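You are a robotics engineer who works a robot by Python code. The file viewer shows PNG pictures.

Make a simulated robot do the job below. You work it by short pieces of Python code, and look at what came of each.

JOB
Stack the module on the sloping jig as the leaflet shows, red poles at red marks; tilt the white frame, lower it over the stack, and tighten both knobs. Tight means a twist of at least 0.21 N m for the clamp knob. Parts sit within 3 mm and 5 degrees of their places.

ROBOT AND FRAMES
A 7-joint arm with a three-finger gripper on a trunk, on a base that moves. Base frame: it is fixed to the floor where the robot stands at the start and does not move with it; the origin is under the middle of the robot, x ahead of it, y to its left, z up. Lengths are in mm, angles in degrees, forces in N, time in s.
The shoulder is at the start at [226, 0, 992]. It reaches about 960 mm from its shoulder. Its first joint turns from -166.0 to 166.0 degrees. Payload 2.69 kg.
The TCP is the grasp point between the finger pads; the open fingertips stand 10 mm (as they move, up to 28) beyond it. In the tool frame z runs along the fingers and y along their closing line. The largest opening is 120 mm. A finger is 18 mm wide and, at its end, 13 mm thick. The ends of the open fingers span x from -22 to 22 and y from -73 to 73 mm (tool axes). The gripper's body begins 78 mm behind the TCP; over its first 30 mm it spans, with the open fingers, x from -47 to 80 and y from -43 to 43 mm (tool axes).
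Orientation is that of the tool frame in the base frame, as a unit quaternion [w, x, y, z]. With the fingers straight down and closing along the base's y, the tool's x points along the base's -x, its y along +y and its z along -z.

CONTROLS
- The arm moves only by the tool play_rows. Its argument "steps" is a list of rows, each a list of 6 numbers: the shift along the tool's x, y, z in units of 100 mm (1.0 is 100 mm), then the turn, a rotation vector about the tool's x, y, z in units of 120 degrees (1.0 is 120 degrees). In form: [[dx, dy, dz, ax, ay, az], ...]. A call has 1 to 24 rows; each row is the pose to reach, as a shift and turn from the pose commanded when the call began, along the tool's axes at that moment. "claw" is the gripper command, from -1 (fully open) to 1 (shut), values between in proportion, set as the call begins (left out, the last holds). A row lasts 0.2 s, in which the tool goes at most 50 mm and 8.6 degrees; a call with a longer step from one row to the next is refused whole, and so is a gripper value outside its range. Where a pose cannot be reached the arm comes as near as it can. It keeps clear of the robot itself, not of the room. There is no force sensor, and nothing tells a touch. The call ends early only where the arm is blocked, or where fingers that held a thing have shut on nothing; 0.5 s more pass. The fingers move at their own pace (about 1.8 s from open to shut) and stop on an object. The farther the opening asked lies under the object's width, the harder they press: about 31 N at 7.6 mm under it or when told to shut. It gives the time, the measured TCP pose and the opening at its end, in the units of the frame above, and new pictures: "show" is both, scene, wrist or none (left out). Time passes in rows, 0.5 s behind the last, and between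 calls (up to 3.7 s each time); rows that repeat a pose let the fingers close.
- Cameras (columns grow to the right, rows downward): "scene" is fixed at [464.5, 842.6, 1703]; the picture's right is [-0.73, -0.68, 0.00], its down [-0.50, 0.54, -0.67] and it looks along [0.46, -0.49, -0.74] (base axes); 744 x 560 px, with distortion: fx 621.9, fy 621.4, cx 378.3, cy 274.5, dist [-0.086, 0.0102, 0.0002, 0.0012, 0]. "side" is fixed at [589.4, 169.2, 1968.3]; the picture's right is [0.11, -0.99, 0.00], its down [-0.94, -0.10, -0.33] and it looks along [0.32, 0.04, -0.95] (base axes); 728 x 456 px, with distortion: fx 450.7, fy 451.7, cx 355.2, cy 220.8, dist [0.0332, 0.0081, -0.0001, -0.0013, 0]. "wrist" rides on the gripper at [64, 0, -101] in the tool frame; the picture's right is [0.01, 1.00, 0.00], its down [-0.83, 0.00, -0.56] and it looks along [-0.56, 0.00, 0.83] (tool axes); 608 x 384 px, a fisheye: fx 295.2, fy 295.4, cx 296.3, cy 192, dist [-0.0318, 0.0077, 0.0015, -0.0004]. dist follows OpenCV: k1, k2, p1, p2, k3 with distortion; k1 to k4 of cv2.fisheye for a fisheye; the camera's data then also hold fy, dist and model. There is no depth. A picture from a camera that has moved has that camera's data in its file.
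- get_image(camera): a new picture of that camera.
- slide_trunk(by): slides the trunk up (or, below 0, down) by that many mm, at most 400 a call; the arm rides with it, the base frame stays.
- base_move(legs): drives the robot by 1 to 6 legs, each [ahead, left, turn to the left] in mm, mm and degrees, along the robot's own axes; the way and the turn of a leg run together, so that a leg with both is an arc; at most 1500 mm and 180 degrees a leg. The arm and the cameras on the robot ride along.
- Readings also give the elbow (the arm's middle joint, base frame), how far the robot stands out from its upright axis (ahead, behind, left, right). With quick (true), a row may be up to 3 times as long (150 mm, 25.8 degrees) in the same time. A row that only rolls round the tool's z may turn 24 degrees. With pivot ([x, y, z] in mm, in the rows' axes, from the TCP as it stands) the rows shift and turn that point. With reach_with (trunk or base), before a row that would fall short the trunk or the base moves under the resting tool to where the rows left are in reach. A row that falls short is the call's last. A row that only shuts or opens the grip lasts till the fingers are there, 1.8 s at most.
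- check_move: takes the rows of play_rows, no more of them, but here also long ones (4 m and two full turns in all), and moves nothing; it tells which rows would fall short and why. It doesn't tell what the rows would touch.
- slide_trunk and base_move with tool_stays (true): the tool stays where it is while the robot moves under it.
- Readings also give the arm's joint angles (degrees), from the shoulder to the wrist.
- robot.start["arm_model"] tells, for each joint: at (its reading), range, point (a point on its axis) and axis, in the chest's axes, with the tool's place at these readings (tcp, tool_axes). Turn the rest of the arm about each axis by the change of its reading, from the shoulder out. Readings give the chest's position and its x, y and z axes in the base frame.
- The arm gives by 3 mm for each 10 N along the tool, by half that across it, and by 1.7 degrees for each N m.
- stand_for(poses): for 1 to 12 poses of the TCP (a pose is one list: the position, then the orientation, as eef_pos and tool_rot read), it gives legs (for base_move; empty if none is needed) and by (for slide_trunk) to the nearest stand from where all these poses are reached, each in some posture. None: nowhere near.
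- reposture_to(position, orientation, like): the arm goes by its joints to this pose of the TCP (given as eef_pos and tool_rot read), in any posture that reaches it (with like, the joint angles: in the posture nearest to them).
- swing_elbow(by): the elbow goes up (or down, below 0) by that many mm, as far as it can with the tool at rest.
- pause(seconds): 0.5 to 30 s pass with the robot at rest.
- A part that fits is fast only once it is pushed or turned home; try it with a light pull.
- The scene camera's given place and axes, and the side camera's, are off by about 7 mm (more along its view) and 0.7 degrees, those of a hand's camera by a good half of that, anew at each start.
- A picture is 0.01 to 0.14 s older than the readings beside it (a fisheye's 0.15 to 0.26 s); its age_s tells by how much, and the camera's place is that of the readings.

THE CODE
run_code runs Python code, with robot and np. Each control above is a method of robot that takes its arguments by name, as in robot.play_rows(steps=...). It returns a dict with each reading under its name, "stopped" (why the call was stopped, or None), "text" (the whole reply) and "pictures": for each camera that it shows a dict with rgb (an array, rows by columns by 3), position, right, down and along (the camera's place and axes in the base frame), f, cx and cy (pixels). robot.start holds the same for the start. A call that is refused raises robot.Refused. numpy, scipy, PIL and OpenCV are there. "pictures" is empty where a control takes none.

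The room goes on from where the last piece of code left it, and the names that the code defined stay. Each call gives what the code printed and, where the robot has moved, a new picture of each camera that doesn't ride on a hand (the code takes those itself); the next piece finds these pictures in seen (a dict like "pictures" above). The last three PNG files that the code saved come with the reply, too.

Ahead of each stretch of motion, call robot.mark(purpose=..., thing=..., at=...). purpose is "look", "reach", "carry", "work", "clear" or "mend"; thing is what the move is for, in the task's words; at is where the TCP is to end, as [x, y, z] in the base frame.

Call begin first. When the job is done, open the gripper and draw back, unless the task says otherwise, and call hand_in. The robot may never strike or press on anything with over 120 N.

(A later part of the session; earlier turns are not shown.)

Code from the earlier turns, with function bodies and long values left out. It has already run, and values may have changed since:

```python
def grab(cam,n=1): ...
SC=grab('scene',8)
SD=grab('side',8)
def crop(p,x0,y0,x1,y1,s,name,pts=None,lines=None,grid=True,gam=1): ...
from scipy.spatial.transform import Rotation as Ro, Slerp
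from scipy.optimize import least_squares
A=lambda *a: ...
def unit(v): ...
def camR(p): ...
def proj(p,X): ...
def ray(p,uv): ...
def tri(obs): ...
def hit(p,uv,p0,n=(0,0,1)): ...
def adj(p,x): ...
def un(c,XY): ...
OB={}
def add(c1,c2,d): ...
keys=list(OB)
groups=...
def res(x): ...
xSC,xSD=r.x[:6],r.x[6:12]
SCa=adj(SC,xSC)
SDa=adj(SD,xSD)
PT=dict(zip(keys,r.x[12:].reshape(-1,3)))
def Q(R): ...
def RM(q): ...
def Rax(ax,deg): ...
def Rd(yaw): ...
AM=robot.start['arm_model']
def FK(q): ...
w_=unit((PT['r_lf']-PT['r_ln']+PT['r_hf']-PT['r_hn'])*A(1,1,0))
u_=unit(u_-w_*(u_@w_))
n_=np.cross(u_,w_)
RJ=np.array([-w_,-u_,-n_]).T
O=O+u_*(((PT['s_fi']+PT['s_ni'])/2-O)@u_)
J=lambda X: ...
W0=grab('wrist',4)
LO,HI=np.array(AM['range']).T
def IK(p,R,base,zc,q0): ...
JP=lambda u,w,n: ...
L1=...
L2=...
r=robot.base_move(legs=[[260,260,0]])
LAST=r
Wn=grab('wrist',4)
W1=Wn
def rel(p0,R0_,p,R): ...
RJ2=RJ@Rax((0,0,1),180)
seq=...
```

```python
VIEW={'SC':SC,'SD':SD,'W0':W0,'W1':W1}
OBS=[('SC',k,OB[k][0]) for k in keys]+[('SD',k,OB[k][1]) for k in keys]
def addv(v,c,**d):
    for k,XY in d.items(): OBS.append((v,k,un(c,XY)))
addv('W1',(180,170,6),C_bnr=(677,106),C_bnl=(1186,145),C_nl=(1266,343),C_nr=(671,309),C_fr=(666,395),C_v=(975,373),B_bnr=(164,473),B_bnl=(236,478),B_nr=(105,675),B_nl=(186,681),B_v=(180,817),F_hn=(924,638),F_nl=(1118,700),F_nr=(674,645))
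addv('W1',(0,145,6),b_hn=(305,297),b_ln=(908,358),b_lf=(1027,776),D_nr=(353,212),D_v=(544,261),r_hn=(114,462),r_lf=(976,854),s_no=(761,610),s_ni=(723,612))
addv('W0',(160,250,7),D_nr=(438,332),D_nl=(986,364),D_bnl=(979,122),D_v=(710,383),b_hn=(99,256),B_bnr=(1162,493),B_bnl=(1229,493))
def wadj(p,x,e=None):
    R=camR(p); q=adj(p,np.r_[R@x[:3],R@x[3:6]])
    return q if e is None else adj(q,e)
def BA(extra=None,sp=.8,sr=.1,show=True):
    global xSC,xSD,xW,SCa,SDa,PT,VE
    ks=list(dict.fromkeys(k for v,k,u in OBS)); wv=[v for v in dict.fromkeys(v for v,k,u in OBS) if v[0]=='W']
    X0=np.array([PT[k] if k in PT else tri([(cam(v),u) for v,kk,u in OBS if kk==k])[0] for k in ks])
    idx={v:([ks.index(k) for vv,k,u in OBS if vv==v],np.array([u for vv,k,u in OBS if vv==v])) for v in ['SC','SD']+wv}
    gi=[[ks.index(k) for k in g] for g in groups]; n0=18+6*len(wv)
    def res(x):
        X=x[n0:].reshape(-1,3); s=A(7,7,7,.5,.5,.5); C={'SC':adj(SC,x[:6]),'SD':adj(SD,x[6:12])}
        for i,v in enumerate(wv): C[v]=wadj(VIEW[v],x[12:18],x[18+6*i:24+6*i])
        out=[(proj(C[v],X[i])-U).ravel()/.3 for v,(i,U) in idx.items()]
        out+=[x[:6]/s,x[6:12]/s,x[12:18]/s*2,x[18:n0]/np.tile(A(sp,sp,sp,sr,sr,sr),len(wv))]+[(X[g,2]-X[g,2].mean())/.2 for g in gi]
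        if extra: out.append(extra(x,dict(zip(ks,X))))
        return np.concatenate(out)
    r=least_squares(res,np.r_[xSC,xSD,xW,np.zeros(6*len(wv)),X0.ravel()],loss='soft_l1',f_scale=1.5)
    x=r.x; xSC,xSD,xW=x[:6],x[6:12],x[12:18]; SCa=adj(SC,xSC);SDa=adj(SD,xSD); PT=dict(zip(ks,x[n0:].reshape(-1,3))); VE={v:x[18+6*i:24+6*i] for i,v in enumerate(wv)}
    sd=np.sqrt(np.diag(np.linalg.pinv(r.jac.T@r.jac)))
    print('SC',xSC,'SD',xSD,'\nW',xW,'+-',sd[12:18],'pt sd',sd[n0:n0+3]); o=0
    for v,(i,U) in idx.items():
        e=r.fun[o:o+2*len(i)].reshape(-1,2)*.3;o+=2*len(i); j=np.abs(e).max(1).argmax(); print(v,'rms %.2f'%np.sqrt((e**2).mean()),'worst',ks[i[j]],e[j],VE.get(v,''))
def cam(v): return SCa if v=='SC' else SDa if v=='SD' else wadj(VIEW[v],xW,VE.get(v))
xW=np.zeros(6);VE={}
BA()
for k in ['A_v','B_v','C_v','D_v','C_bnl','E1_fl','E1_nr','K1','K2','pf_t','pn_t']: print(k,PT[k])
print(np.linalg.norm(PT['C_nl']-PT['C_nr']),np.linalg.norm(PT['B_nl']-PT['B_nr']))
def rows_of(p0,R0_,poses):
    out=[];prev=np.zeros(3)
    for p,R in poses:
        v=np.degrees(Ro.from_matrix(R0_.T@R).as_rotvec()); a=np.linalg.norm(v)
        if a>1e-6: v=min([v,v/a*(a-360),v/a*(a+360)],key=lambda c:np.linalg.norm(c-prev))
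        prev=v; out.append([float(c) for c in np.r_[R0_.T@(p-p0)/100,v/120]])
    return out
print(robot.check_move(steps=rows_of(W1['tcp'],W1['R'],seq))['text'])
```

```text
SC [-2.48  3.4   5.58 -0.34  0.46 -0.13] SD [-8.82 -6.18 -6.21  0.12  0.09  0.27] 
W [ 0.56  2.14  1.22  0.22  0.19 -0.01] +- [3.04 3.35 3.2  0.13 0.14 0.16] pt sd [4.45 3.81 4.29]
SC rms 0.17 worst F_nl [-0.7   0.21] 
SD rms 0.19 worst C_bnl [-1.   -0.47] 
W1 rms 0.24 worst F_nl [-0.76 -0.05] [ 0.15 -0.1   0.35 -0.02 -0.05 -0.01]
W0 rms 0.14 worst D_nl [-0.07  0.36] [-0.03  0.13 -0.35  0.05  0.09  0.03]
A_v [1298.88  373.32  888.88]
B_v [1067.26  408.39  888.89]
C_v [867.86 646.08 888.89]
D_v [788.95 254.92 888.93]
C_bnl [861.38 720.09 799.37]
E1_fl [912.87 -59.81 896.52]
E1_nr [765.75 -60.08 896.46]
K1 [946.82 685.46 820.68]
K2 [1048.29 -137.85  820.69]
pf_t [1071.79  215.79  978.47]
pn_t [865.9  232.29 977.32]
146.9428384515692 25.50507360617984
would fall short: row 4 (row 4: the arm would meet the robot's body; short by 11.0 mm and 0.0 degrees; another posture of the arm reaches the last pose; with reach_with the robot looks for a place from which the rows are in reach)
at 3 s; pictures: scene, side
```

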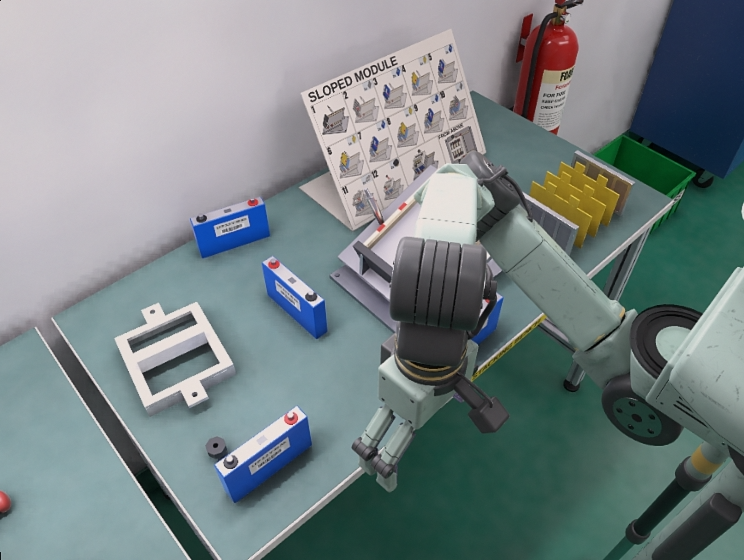

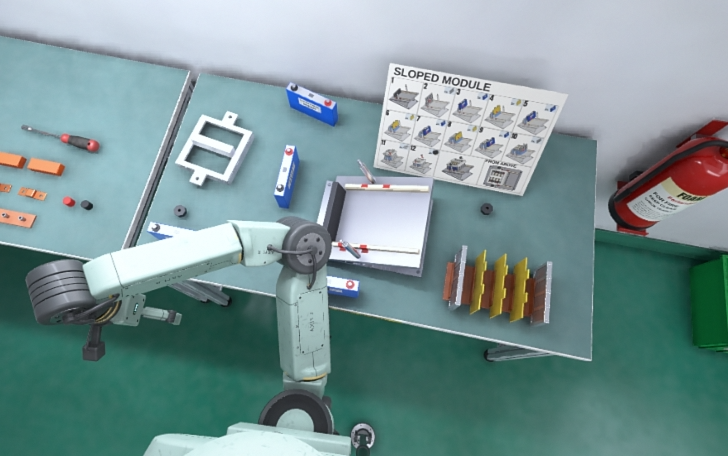

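```python
CMD=[np.array(LAST['eef_pos'],float)+A(-.8,0,-.4),RM(LAST['tool_rot'])]
LOG=[]
def ang(Ra,Rb): return np.degrees(np.linalg.norm(Ro.from_matrix(Ra.T@Rb).as_rotvec()))
def plan(wps,start=None,sm=1.6):
    """wps: (p,R,mm per row[,deg per row]); corners and ends are eased by a moving mean"""
    p,R=start or CMD; P=[p];Rs=[R];T=[0.]
    for w in wps:
        d=max(np.linalg.norm(w[0]-P[-1])/w[2],ang(Rs[-1],w[1])/(w[3] if len(w)>3 else 8.2),1e-3)
        P.append(np.array(w[0],float));Rs.append(w[1]);T.append(T[-1]+d)
    P=np.array(P);T=np.array(T);S=Slerp(T,Ro.from_matrix(np.array(Rs)))
    n=int(np.ceil(T[-1]+sm)); out=[]
    for t in np.linspace(0,T[-1]+sm,n+1)[1:]:
        ts=np.clip(np.linspace(t-sm,t,15),0,T[-1])
        out.append((np.array([np.interp(ts,T,P[:,i]).mean() for i in range(3)]),S(ts).mean().as_matrix()))
    out[-1]=(P[-1],Rs[-1]); return out
def claw_of(mm): return float(np.clip(1-mm/60.,-1,1))
def play(poses,op=None,v=True):
    global LAST,CMD
    n=int(np.ceil(len(poses)/24)); m=int(np.ceil(len(poses)/n))
    for i in range(0,len(poses),m):
        ch=poses[i:i+m]; kw={} if op is None or i else dict(claw=claw_of(op))
        r=robot.play_rows(steps=rows_of(*CMD,ch),**kw); LAST=r; CMD=[ch[-1][0].copy(),ch[-1][1].copy()]
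        p=np.array(r['eef_pos']);R=RM(r['tool_rot']); LOG.append((CMD,p,R,r['opening'],r['joint angles'],r['chest position']))
        if v: print('t',r['t'],'rows',len(ch),'cmd',CMD[0],'err',p-CMD[0],'rot',np.degrees(Ro.from_matrix(R@CMD[1].T).as_rotvec()),'open',r['opening'],'q',np.round(r['joint angles']),'chest',r['chest position'][2])
        if r['stopped']: print('STOPPED',r['text']); raise RuntimeError('stopped')
    return r
def go(*wps,op=None,sm=1.6): return play(plan(wps,sm=sm),op)
def chk(*wps): print(robot.check_move(steps=rows_of(*CMD,[(w[0],w[1]) for w in wps]))['text'])
def grip(mm): return play([(CMD[0],CMD[1])],mm)
def mark(pu,th,at): robot.mark(purpose=pu,thing=th,at=[float(a) for a in at])
def wshot(name,n=3):
    W=grab('wrist',n); W['tcp']=np.array(LAST['eef_pos']);W['R']=RM(LAST['tool_rot']);W['cmd']=list(CMD);W['op']=LAST['opening'];VIEW[name]=W
    print(name,'cam in cmd',CMD[1].T@(W['position']-CMD[0]),'in read',W['R'].T@(W['position']-W['tcp'])); return W
mark('reach','first end plate',(840,-60,900))
go((A(880,330,1070),Rd(-80),45))
W=wshot('W2'); crop(W,0,0,608,340,2.5,'a.png')
```

```text
t 5.8 rows 12 cmd [ 880.  330. 1070.] err [-0.7 -0.1  2. ] rot [-0.25  0.06  0.14] open 120.0 q [ 48. 113. -59. 102. -58. 113. -33.] chest 992.2
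wrist noise 7.500158477247807
W2 cam in cmd [  66.9    -0.49 -102.5 ] in read [  66.47    0.2  -100.77]
at 6 s; pictures: scene, side, a.png
```

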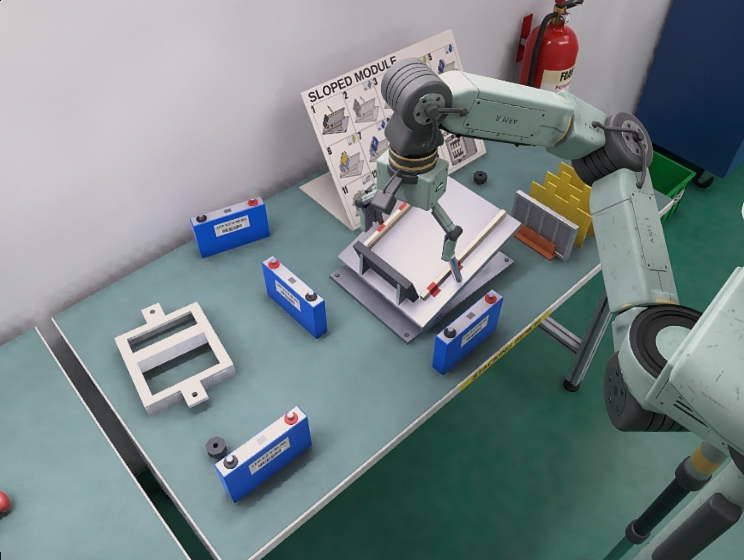

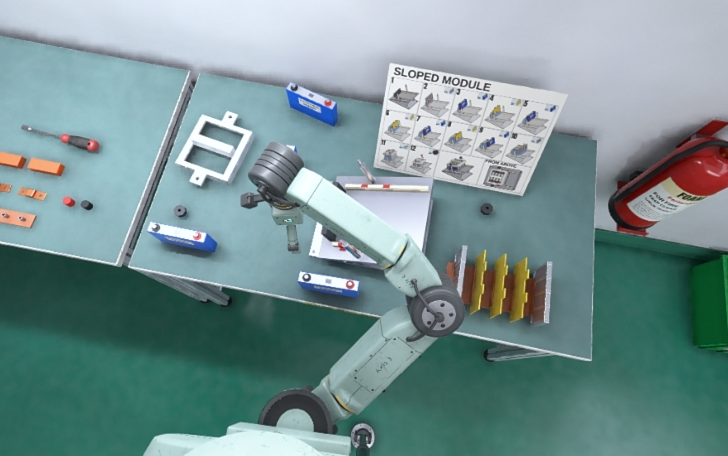

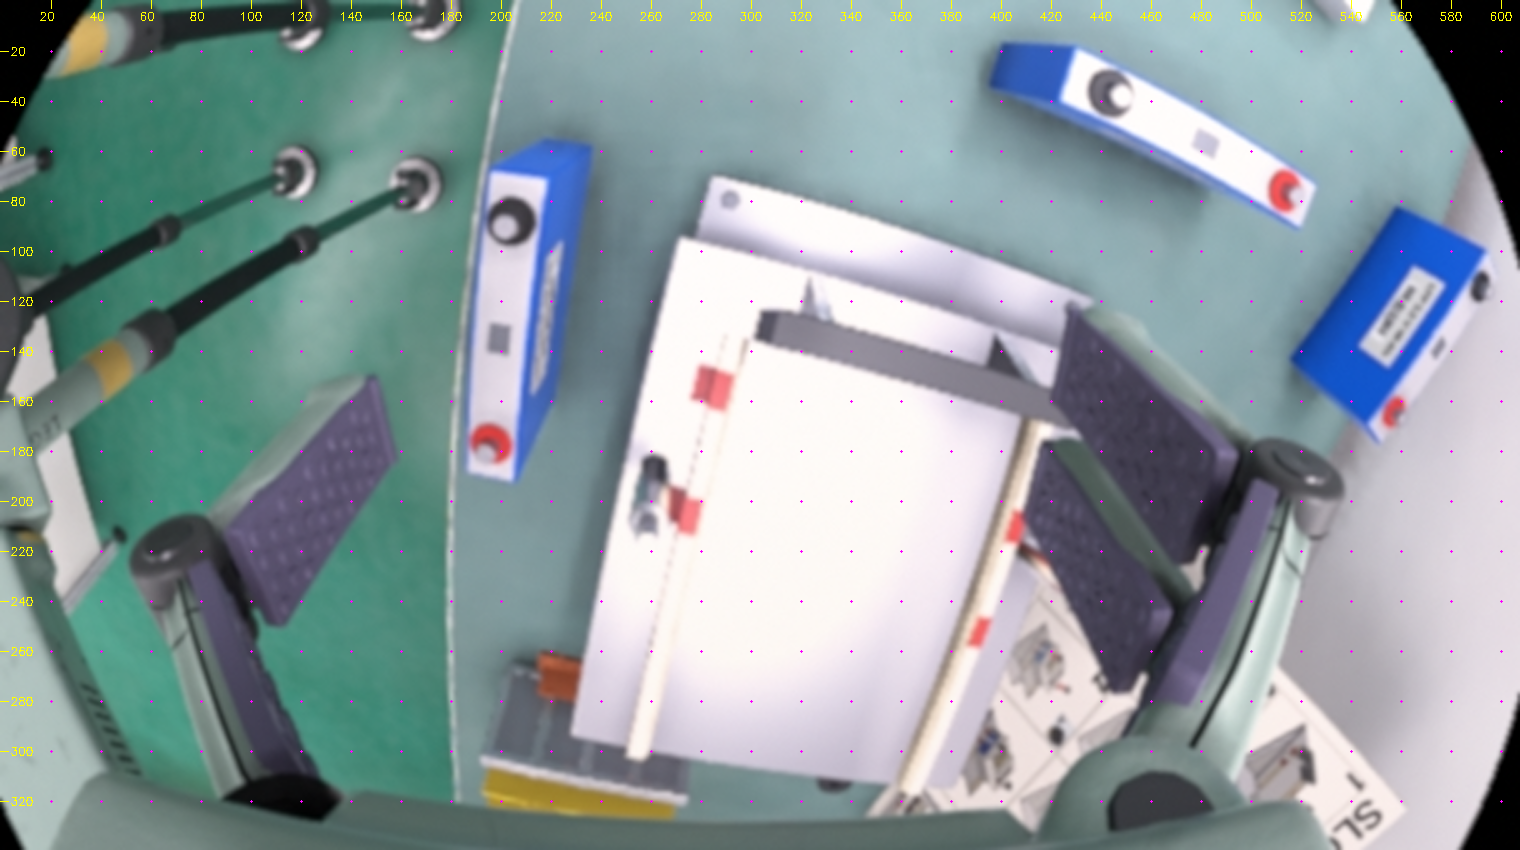

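```python
def grab(cam,n=1):
    if cam=='wrist':
        for i in range(2): robot.get_image(camera=cam)
    ps=[robot.get_image(camera=cam)['pictures'][cam] for i in range(n)]
    p=dict(ps[-1]); p['rgb']=np.clip(np.mean([q['rgb'].astype(float) for q in ps],0)+.5,0,255).astype(np.uint8)
    d=np.abs(ps[0]['rgb'].astype(float)-ps[-1]['rgb']).mean()
    if d>2.5: print(cam,'noise',d)
    return p
W=wshot('W2')
crop(W,180,45,320,225,6,'a.png'); crop(W,380,5,605,190,6,'b.png'); crop(W,180,190,430,330,5,'c.png')
```

```text
wrist noise 5.958330477887427
W2 cam in cmd [  66.9    -0.49 -102.5 ] in read [  66.47    0.2  -100.77]
at 6 s; pictures: a.png, b.png, c.png
```

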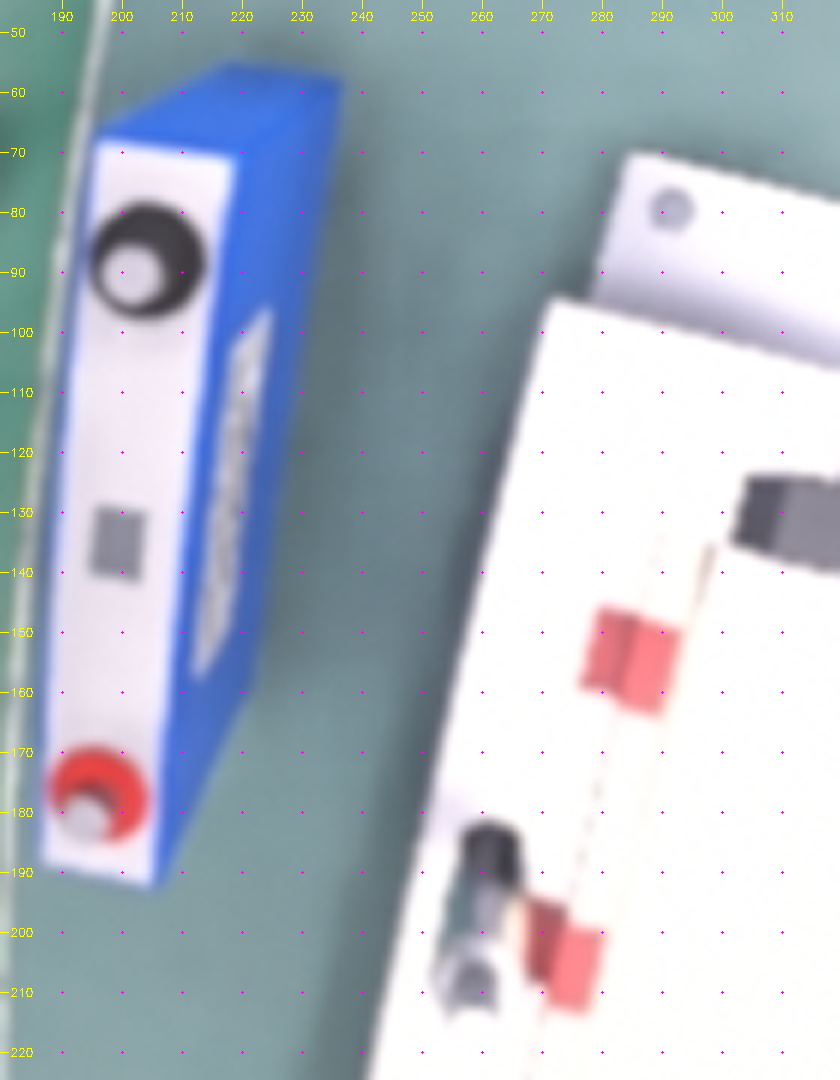

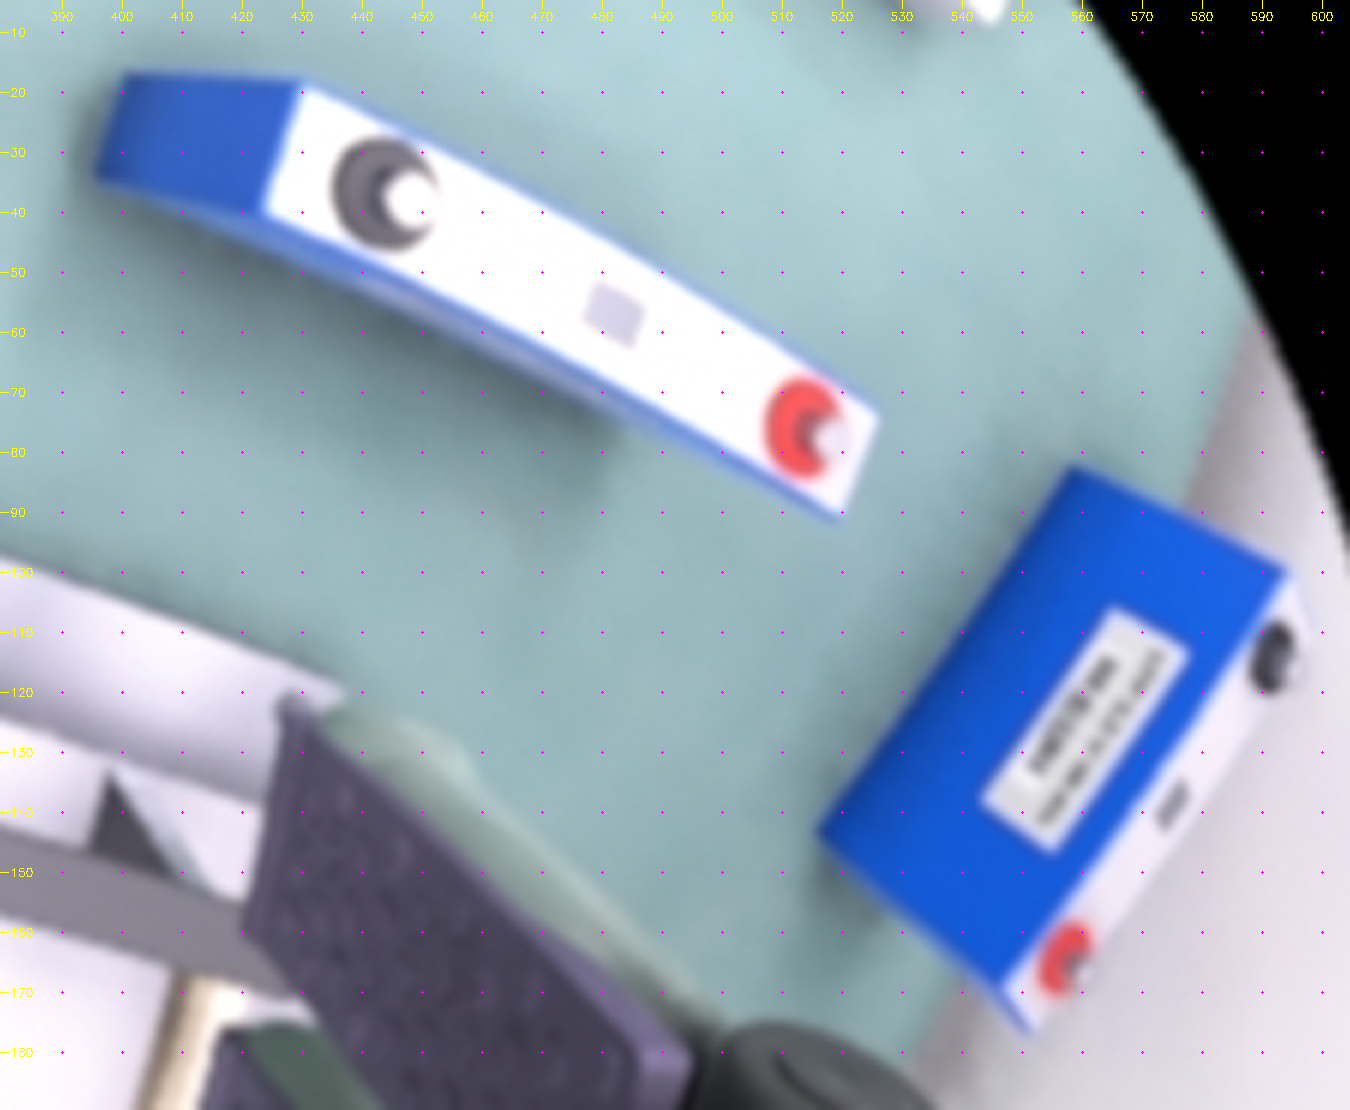

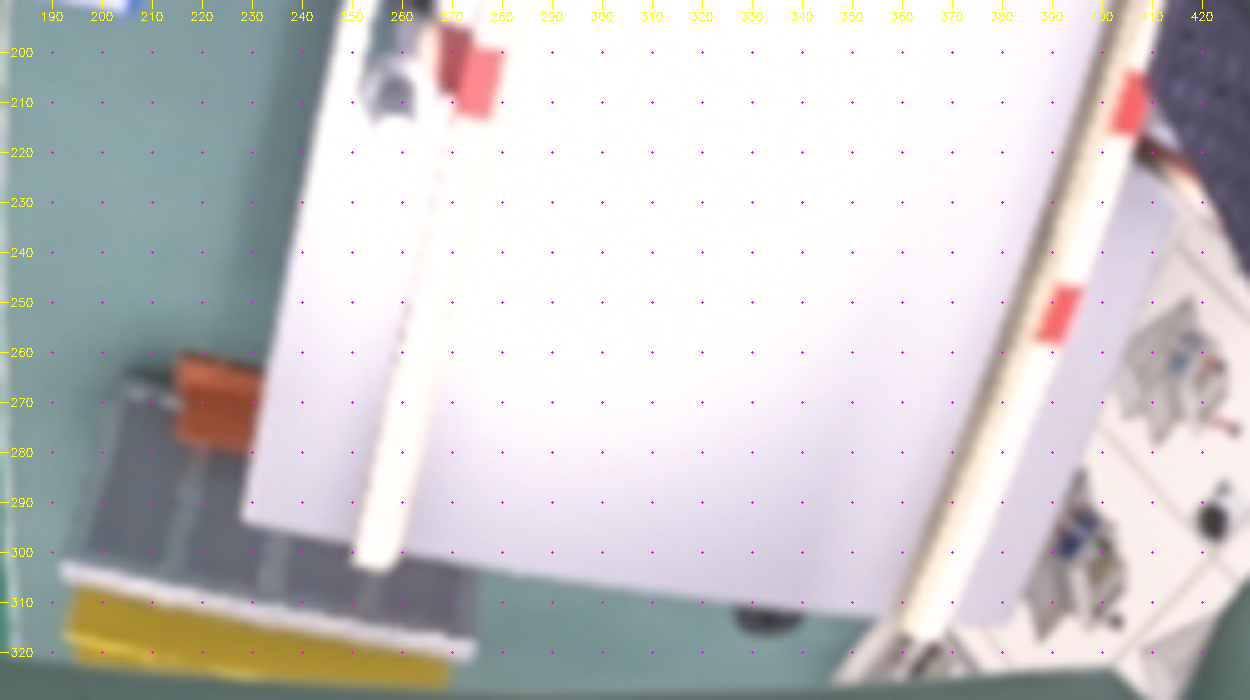

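```python
addv('W2',(180,45,6),D_nl=(93,137),D_fl=(240,155),D_fr=(158,891),D_nr=(37,865),D_v=(118,543),D_bnl=(228,61),b_ln=(672,209),r_ln=(552,297),m1=(650,667),s_no=(790,478),s_ni=(773,560),m3=(577,970))
addv('W2',(380,5,6),B_nl=(302,79),B_nr=(258,213),B_fl=(884,412),B_fr=(840,519),B_v=(614,315),B_bnl=(126,71),B_bnr=(93,177),A_bnl=(1071,463),A_bnr=(816,833),A_nl=(1289,569),A_nr=(1000,987),A_v=(1173,806))
addv('W2',(180,190,5),r_hn=(241,520),m4=(1058,314),m2=(1131,104),E1_nl=(60,562),E1_nr=(62,580),E1_fl=(475,640),E1_fr=(471,659))
addv('SD',(300,150,8),m3=(508,772))
BA()
for k in ['A_v','B_v','C_v','D_v','C_bnl','E1_fl','E1_nr','K1','K2','pf_t','pn_t']: print(k,PT[k])
cen=lambda n:np.mean([PT[n+'_'+s] for s in ('fl','fr','nl','nr')],0)
e=cen('E1');print(e)
go((A(e[0],e[1]+20,1010),Rd(-176),45),(A(e[0],e[1],985),Rd(-184.6),25),op=44)
W=wshot('W3'); crop(W,0,0,608,340,2.5,'a.png')
```

```text
SC [-0.81  5.64  6.45 -0.3   0.4  -0.06] SD [-7.07 -2.2  -5.81  0.09  0.01  0.32] 
W [ 3.84  4.63  2.77  0.17  0.19 -0.01] +- [1.44 2.52 3.13 0.09 0.12 0.15] pt sd [2.32 1.87 4.56]
SC rms 0.18 worst F_nl [-0.66  0.2 ] 
SD rms 0.20 worst C_bnl [-1.01 -0.48] 
W1 rms 0.26 worst F_nl [-0.7  -0.06] [-0.1  -0.05  1.   -0.03 -0.05  0.01]
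W0 rms 0.18 worst D_nl [-0.27  0.42] [ 0.14  0.2  -0.2   0.04  0.08  0.05]
W2 rms 0.17 worst E1_fl [-0.07  0.52] [ 0.05 -0.18 -0.66  0.01 -0.01 -0.04]
A_v [1302.16  377.09  890.27]
B_v [1070.03  412.07  890.27]
C_v [870.49 649.45 890.28]
D_v [791.62 258.67 890.36]
C_bnl [864.22 723.46 800.43]
E1_fl [916.39 -55.79 897.1 ]
E1_nr [769.61 -56.97 897.11]
K1 [949.71 688.94 821.66]
K2 [1052.02 -134.08  821.67]
pf_t [1074.72  219.64  979.86]
pn_t [868.84 235.95 978.61]
[843.16 -56.31 897.12]
t 9.2 rows 15 cmd [843.16 -56.31 985.  ] err [-1.46  1.01 -0.7 ] rot [-0.01 -0.23  0.13] open 43.9 q [ 94. 110. -73.  97. -68. 103.  13.] chest 991.8
wrist noise 9.978482787372077
W3 cam in cmd [  61.13   -0.01 -100.7 ] in read [  63.07    1.   -101.15]
at 9 s; pictures: scene, side, a.png
```

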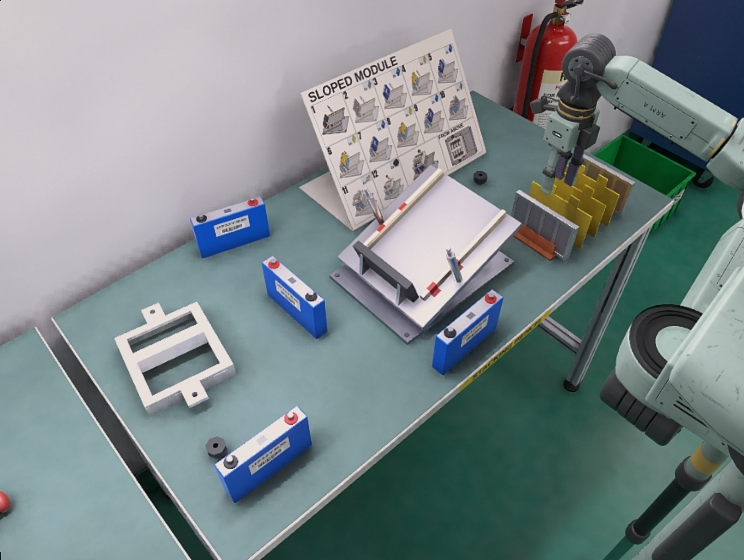

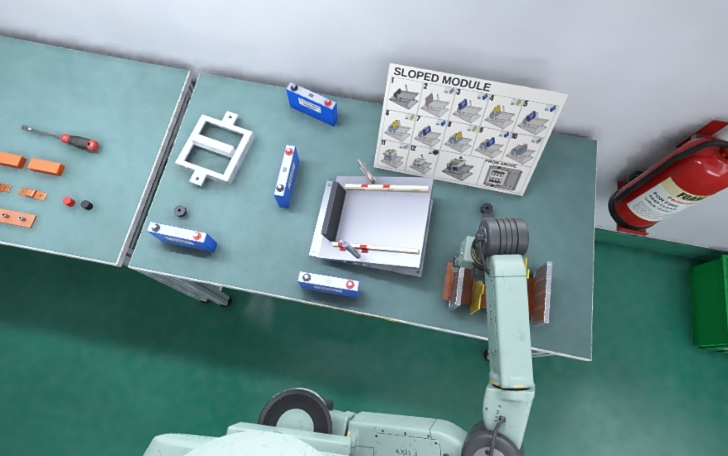

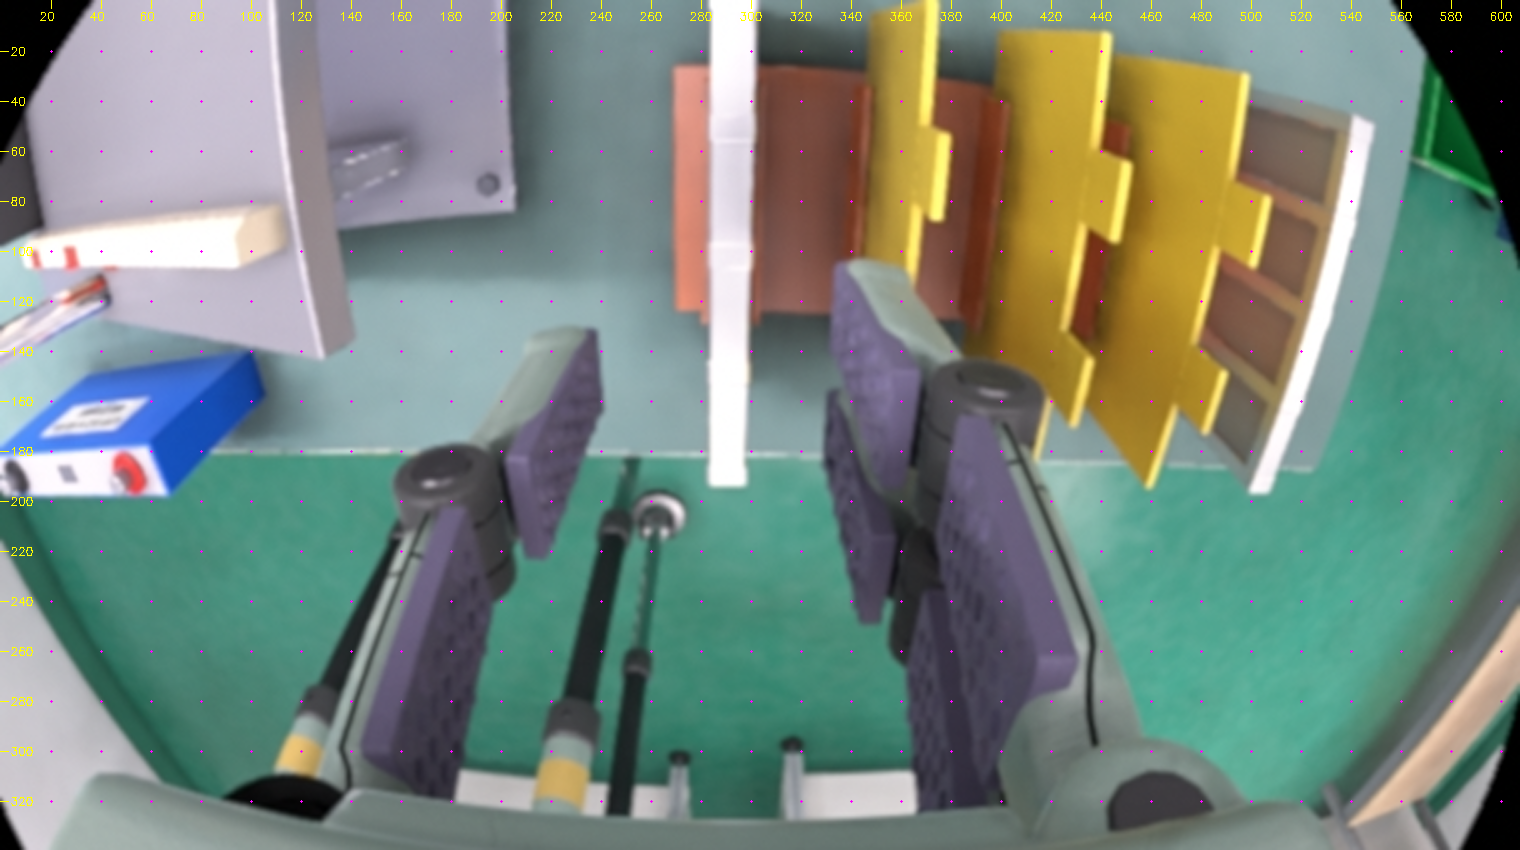

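```python
crop(W,350,0,560,210,6,'a.png'); crop(W,0,55,215,205,6,'b.png'); crop(W,190,90,400,260,6,'c.png')
SC3=grab('scene',4)
```

```text
at 9 s; pictures: a.png, b.png, c.png
```

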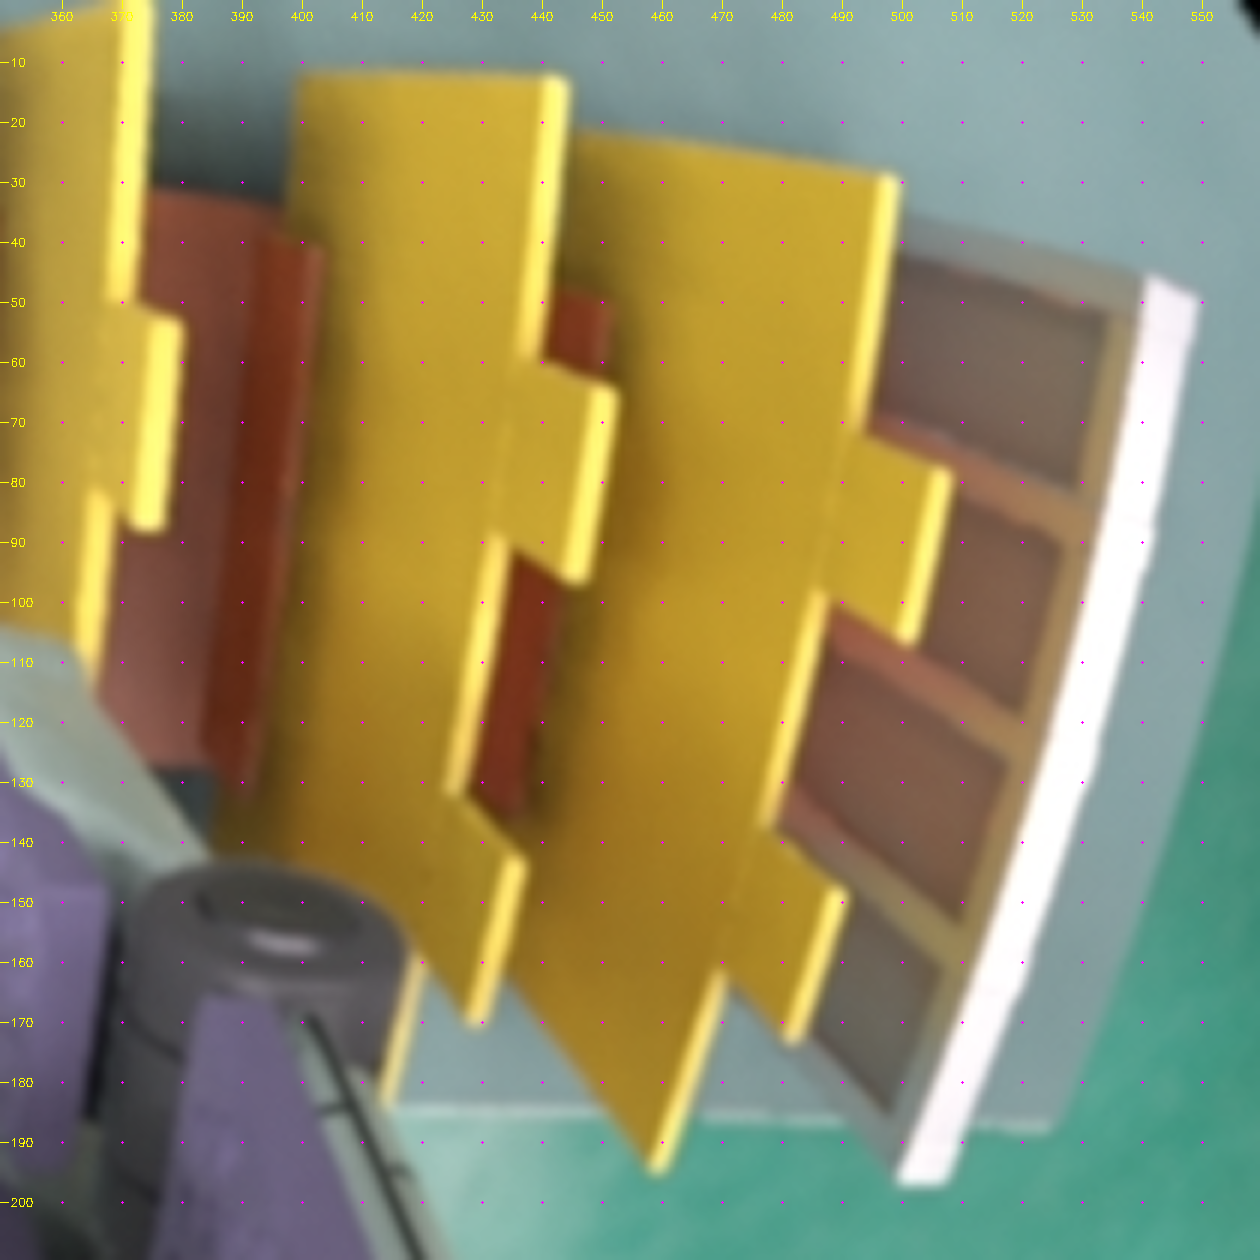

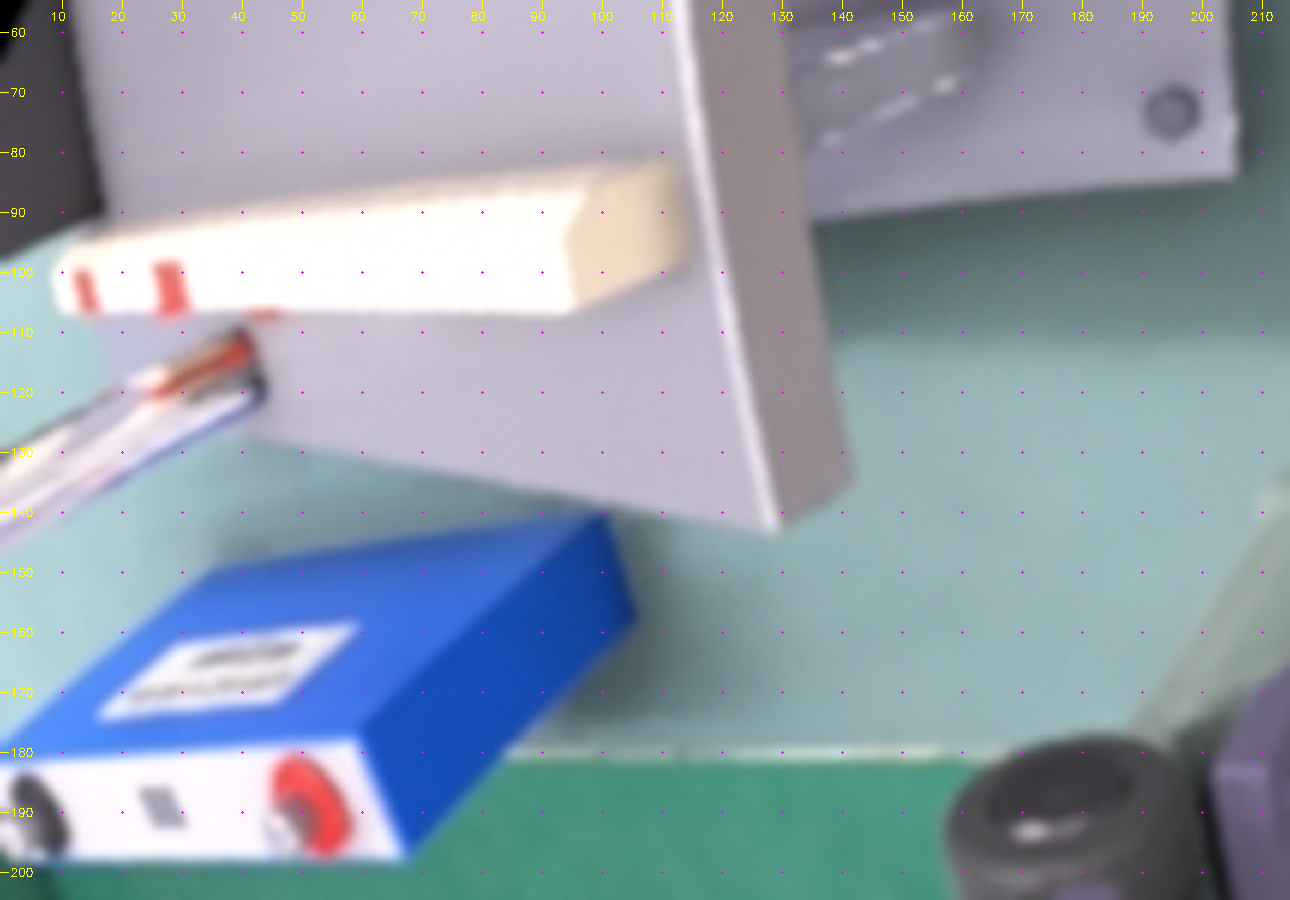

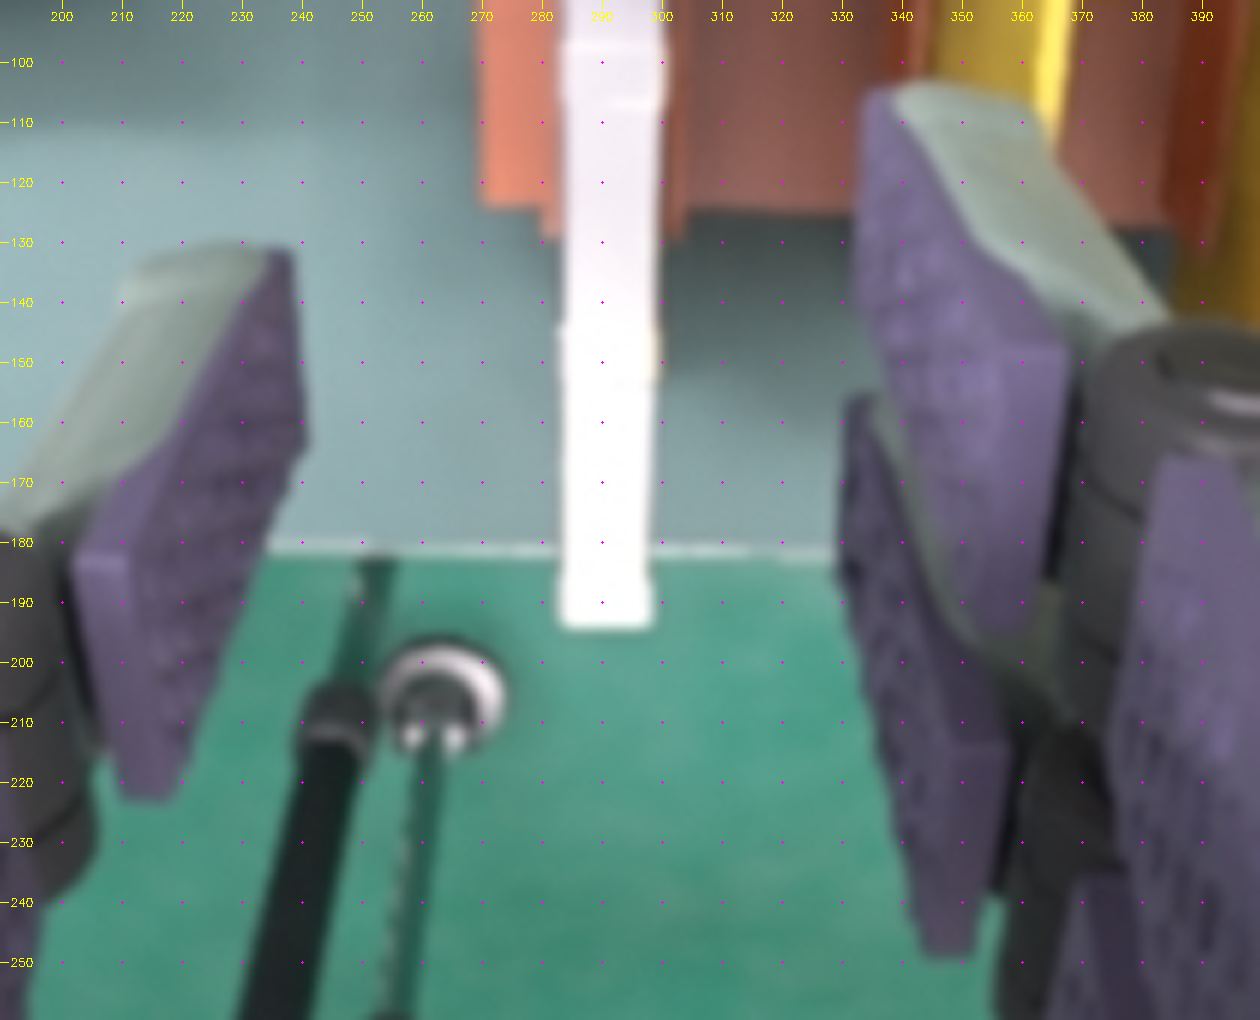

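```python
crop(SC3,525,95,610,195,10,'a.png'); crop(W0,390,110,510,290,6,'b.png')
```

```text
at 9 s; pictures: a.png, b.png
```

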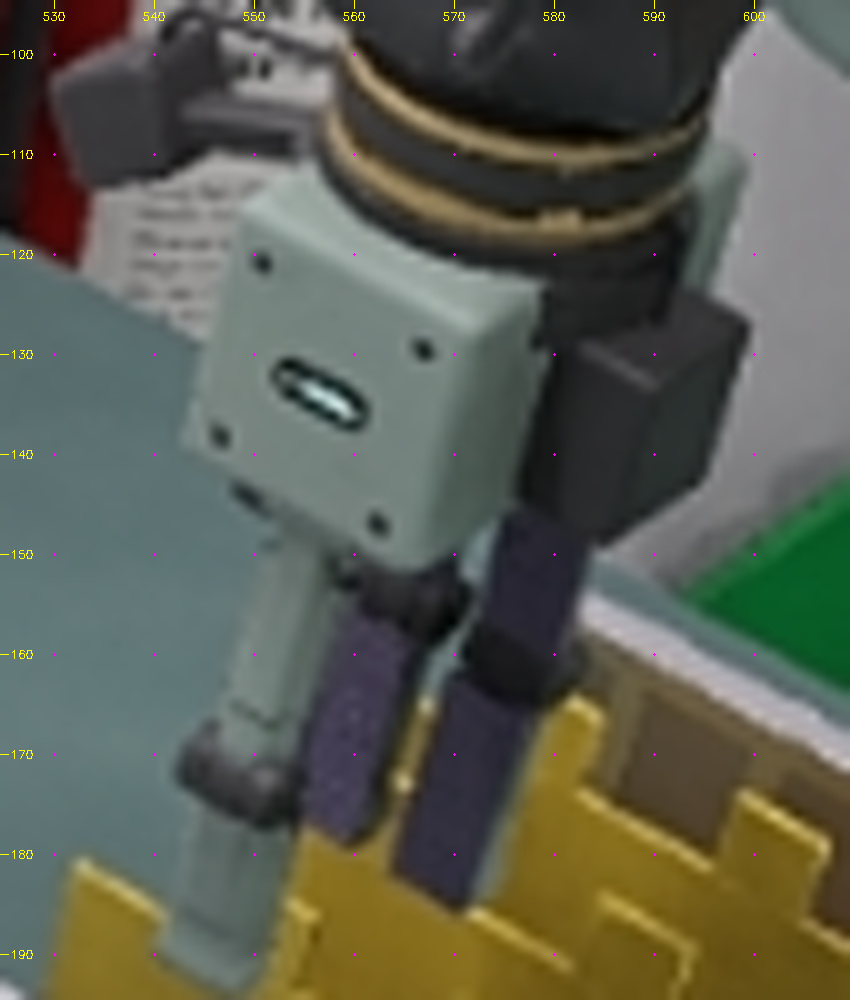

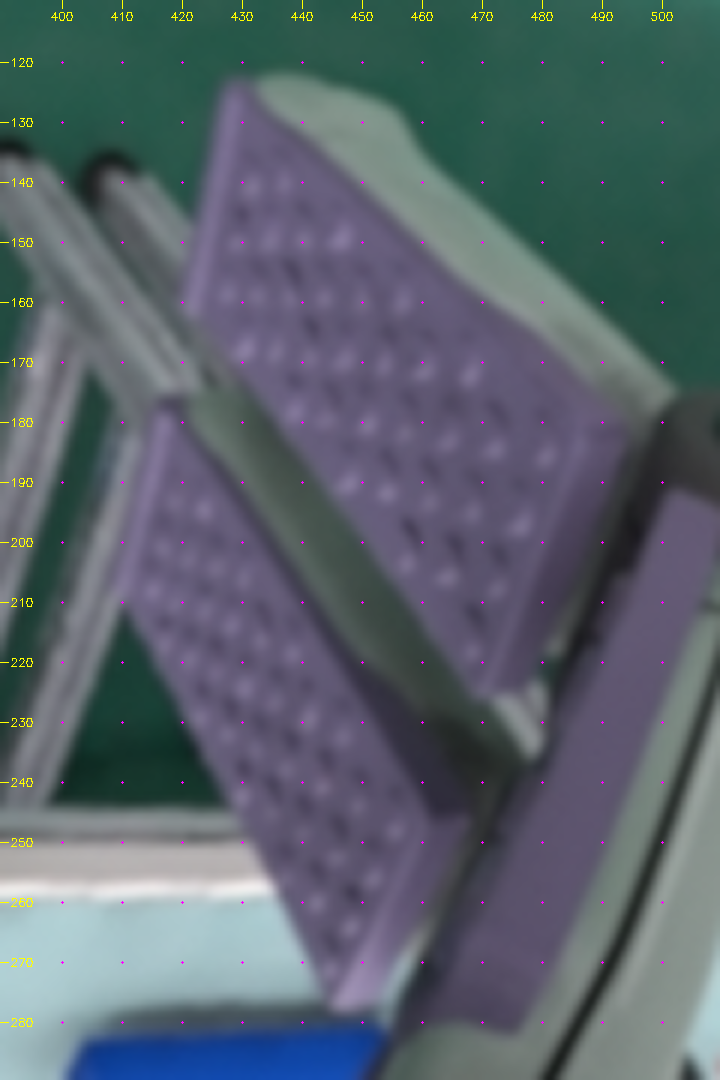

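```python
addv('W3',(350,0,6),S2_f=(556,76),S3_f=(888,174),S3_n=(657,1173),E2_fl=(1147,273),E2_fr=(1199,294),E2_nl=(896,1185),E2_nr=(948,1186))
addv('W3',(0,55,6),b_hn=(1171,114),r_hn=(768,533),m1=(86,292),m3=(171,289),D_fr=(362,733),D_nr=(409,863),D_v=(162,808))
addv('W3',(190,90,6),E1_nl=(558,629),E1_nr=(654,629))
CN=A(64.3,.4,-100.8); RN=Ro.from_matrix(np.array([VIEW[v]['R'].T@camR(VIEW[v]) for v in ('W0','W1','W2','W3')])).mean().as_matrix(); print(RN*100)
def fuse(W):
    if 'raw' not in W: W['raw']=(W['position'].copy(),camR(W))
    R2=W['raw'][1]@RN.T; p2=W['raw'][0]-R2@CN
    L=[(W['tcp'],W['R']),(p2,R2)]+([tuple(W['cmd'])] if 'cmd' in W and np.linalg.norm(W['cmd'][0]-W['tcp'])<3 else [])
    p=np.mean([l[0] for l in L],0);R=Ro.from_matrix(np.array([l[1] for l in L])).mean().as_matrix()
    W['p']=p;W['Rt']=R;W['position']=p+R@CN;W['right'],W['down'],W['along']=(R@RN).T
    return p2-W['tcp'],np.degrees(Ro.from_matrix(R2@W['R'].T).as_rotvec())
for v in ('W0','W1','W2','W3'): print(v,fuse(VIEW[v]))
WT0=dict(W0);WT0['position']=CN;WT0['right'],WT0['down'],WT0['along']=RN.T
FX=np.array([22,4,-4,-22,9,-9.]);FS=np.array([1,1,1,1,-1,-1.]);FW=np.array([1,-1,1,-1,1,-1.])
F120=np.array([un((390,110,6),q) for q in [(222,80),(183,312),(157,397),(118,598)]]+[un((0,145,6),q) for q in [(908,34),(956,232)]])
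F44=np.array([un((190,90,6),q) for q in [(864,90),(851,305),(846,396),(835,578),(293,248),(311,445)]])
def fres(x):
    c=wadj(WT0,x[:6]); return np.r_[(proj(c,np.c_[FX+FW*x[7],FS*(60+x[8]),np.full(6,10.)])-F120).ravel(),(proj(c,np.c_[FX+FW*x[7],FS*(22+x[8]),np.full(6,x[6])])-F44).ravel(),(x[3:6]-xW[3:6])*5]
r=least_squares(fres,np.r_[xW,26,0,0]);print(r.x,r.fun)
BA()
xF=r.x.copy()
```

```text
[[  0.38 -83.16 -55.54]
 [100.     0.35   0.16]
 [  0.06 -55.54  83.16]]
W0 (array([ 1.01,  0.38, -0.06]), array([0.02, 0.05, 0.05]))
W1 (array([-1.47,  0.2 , -0.85]), array([ 0.04,  0.04, -0.08]))
W2 (array([-0.72,  2.12, -0.07]), array([0.01, 0.1 , 0.03]))
W3 (array([-1.48, -0.55,  0.48]), array([-0.02,  0.12,  0.01]))
[ 4.36  3.2   3.57  0.21  0.14 -0.11 29.04 -0.02  0.05] [ 0.65  0.41 -0.48 -0.73  0.29  0.63 -1.21 -1.25 -0.36  0.06 -0.03  1.02  0.34 -0.26  0.34 -0.14  0.16 -0.24 -0.28  0.48  0.22 -0.31  0.14  0.23  0.18 -0.26
 -0.51]
SC [-0.67  8.03  8.09 -0.27  0.39 -0.1 ] SD [-7.27 -3.2  -3.38  0.09 -0.03  0.26] 
W [ 5.11  3.79  3.53  0.14  0.16 -0.06] +- [1.21 2.48 3.16 0.08 0.1  0.14] pt sd [1.87 1.46 4.45]
SC rms 0.18 worst F_nl [-0.65  0.21] 
SD rms 0.21 worst C_bnl [-1.05 -0.44] 
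W1 rms 0.27 worst F_nl [-0.78 -0.04] [ 0.13 -0.22  0.37  0.04 -0.02 -0.07]
W0 rms 0.19 worst D_nl [-0.37  0.41] [ 0.06 -0.22 -0.4   0.02  0.12 -0.02]
W2 rms 0.17 worst E1_fl [-0.09  0.57] [ 0.41  0.56 -0.46 -0.    0.01 -0.04]
W3 rms 0.14 worst D_fr [-0.38  0.39] [-0.52 -0.12  0.43  0.04  0.05  0.4 ]
at 9 s; pictures: none, as the robot has not moved
```

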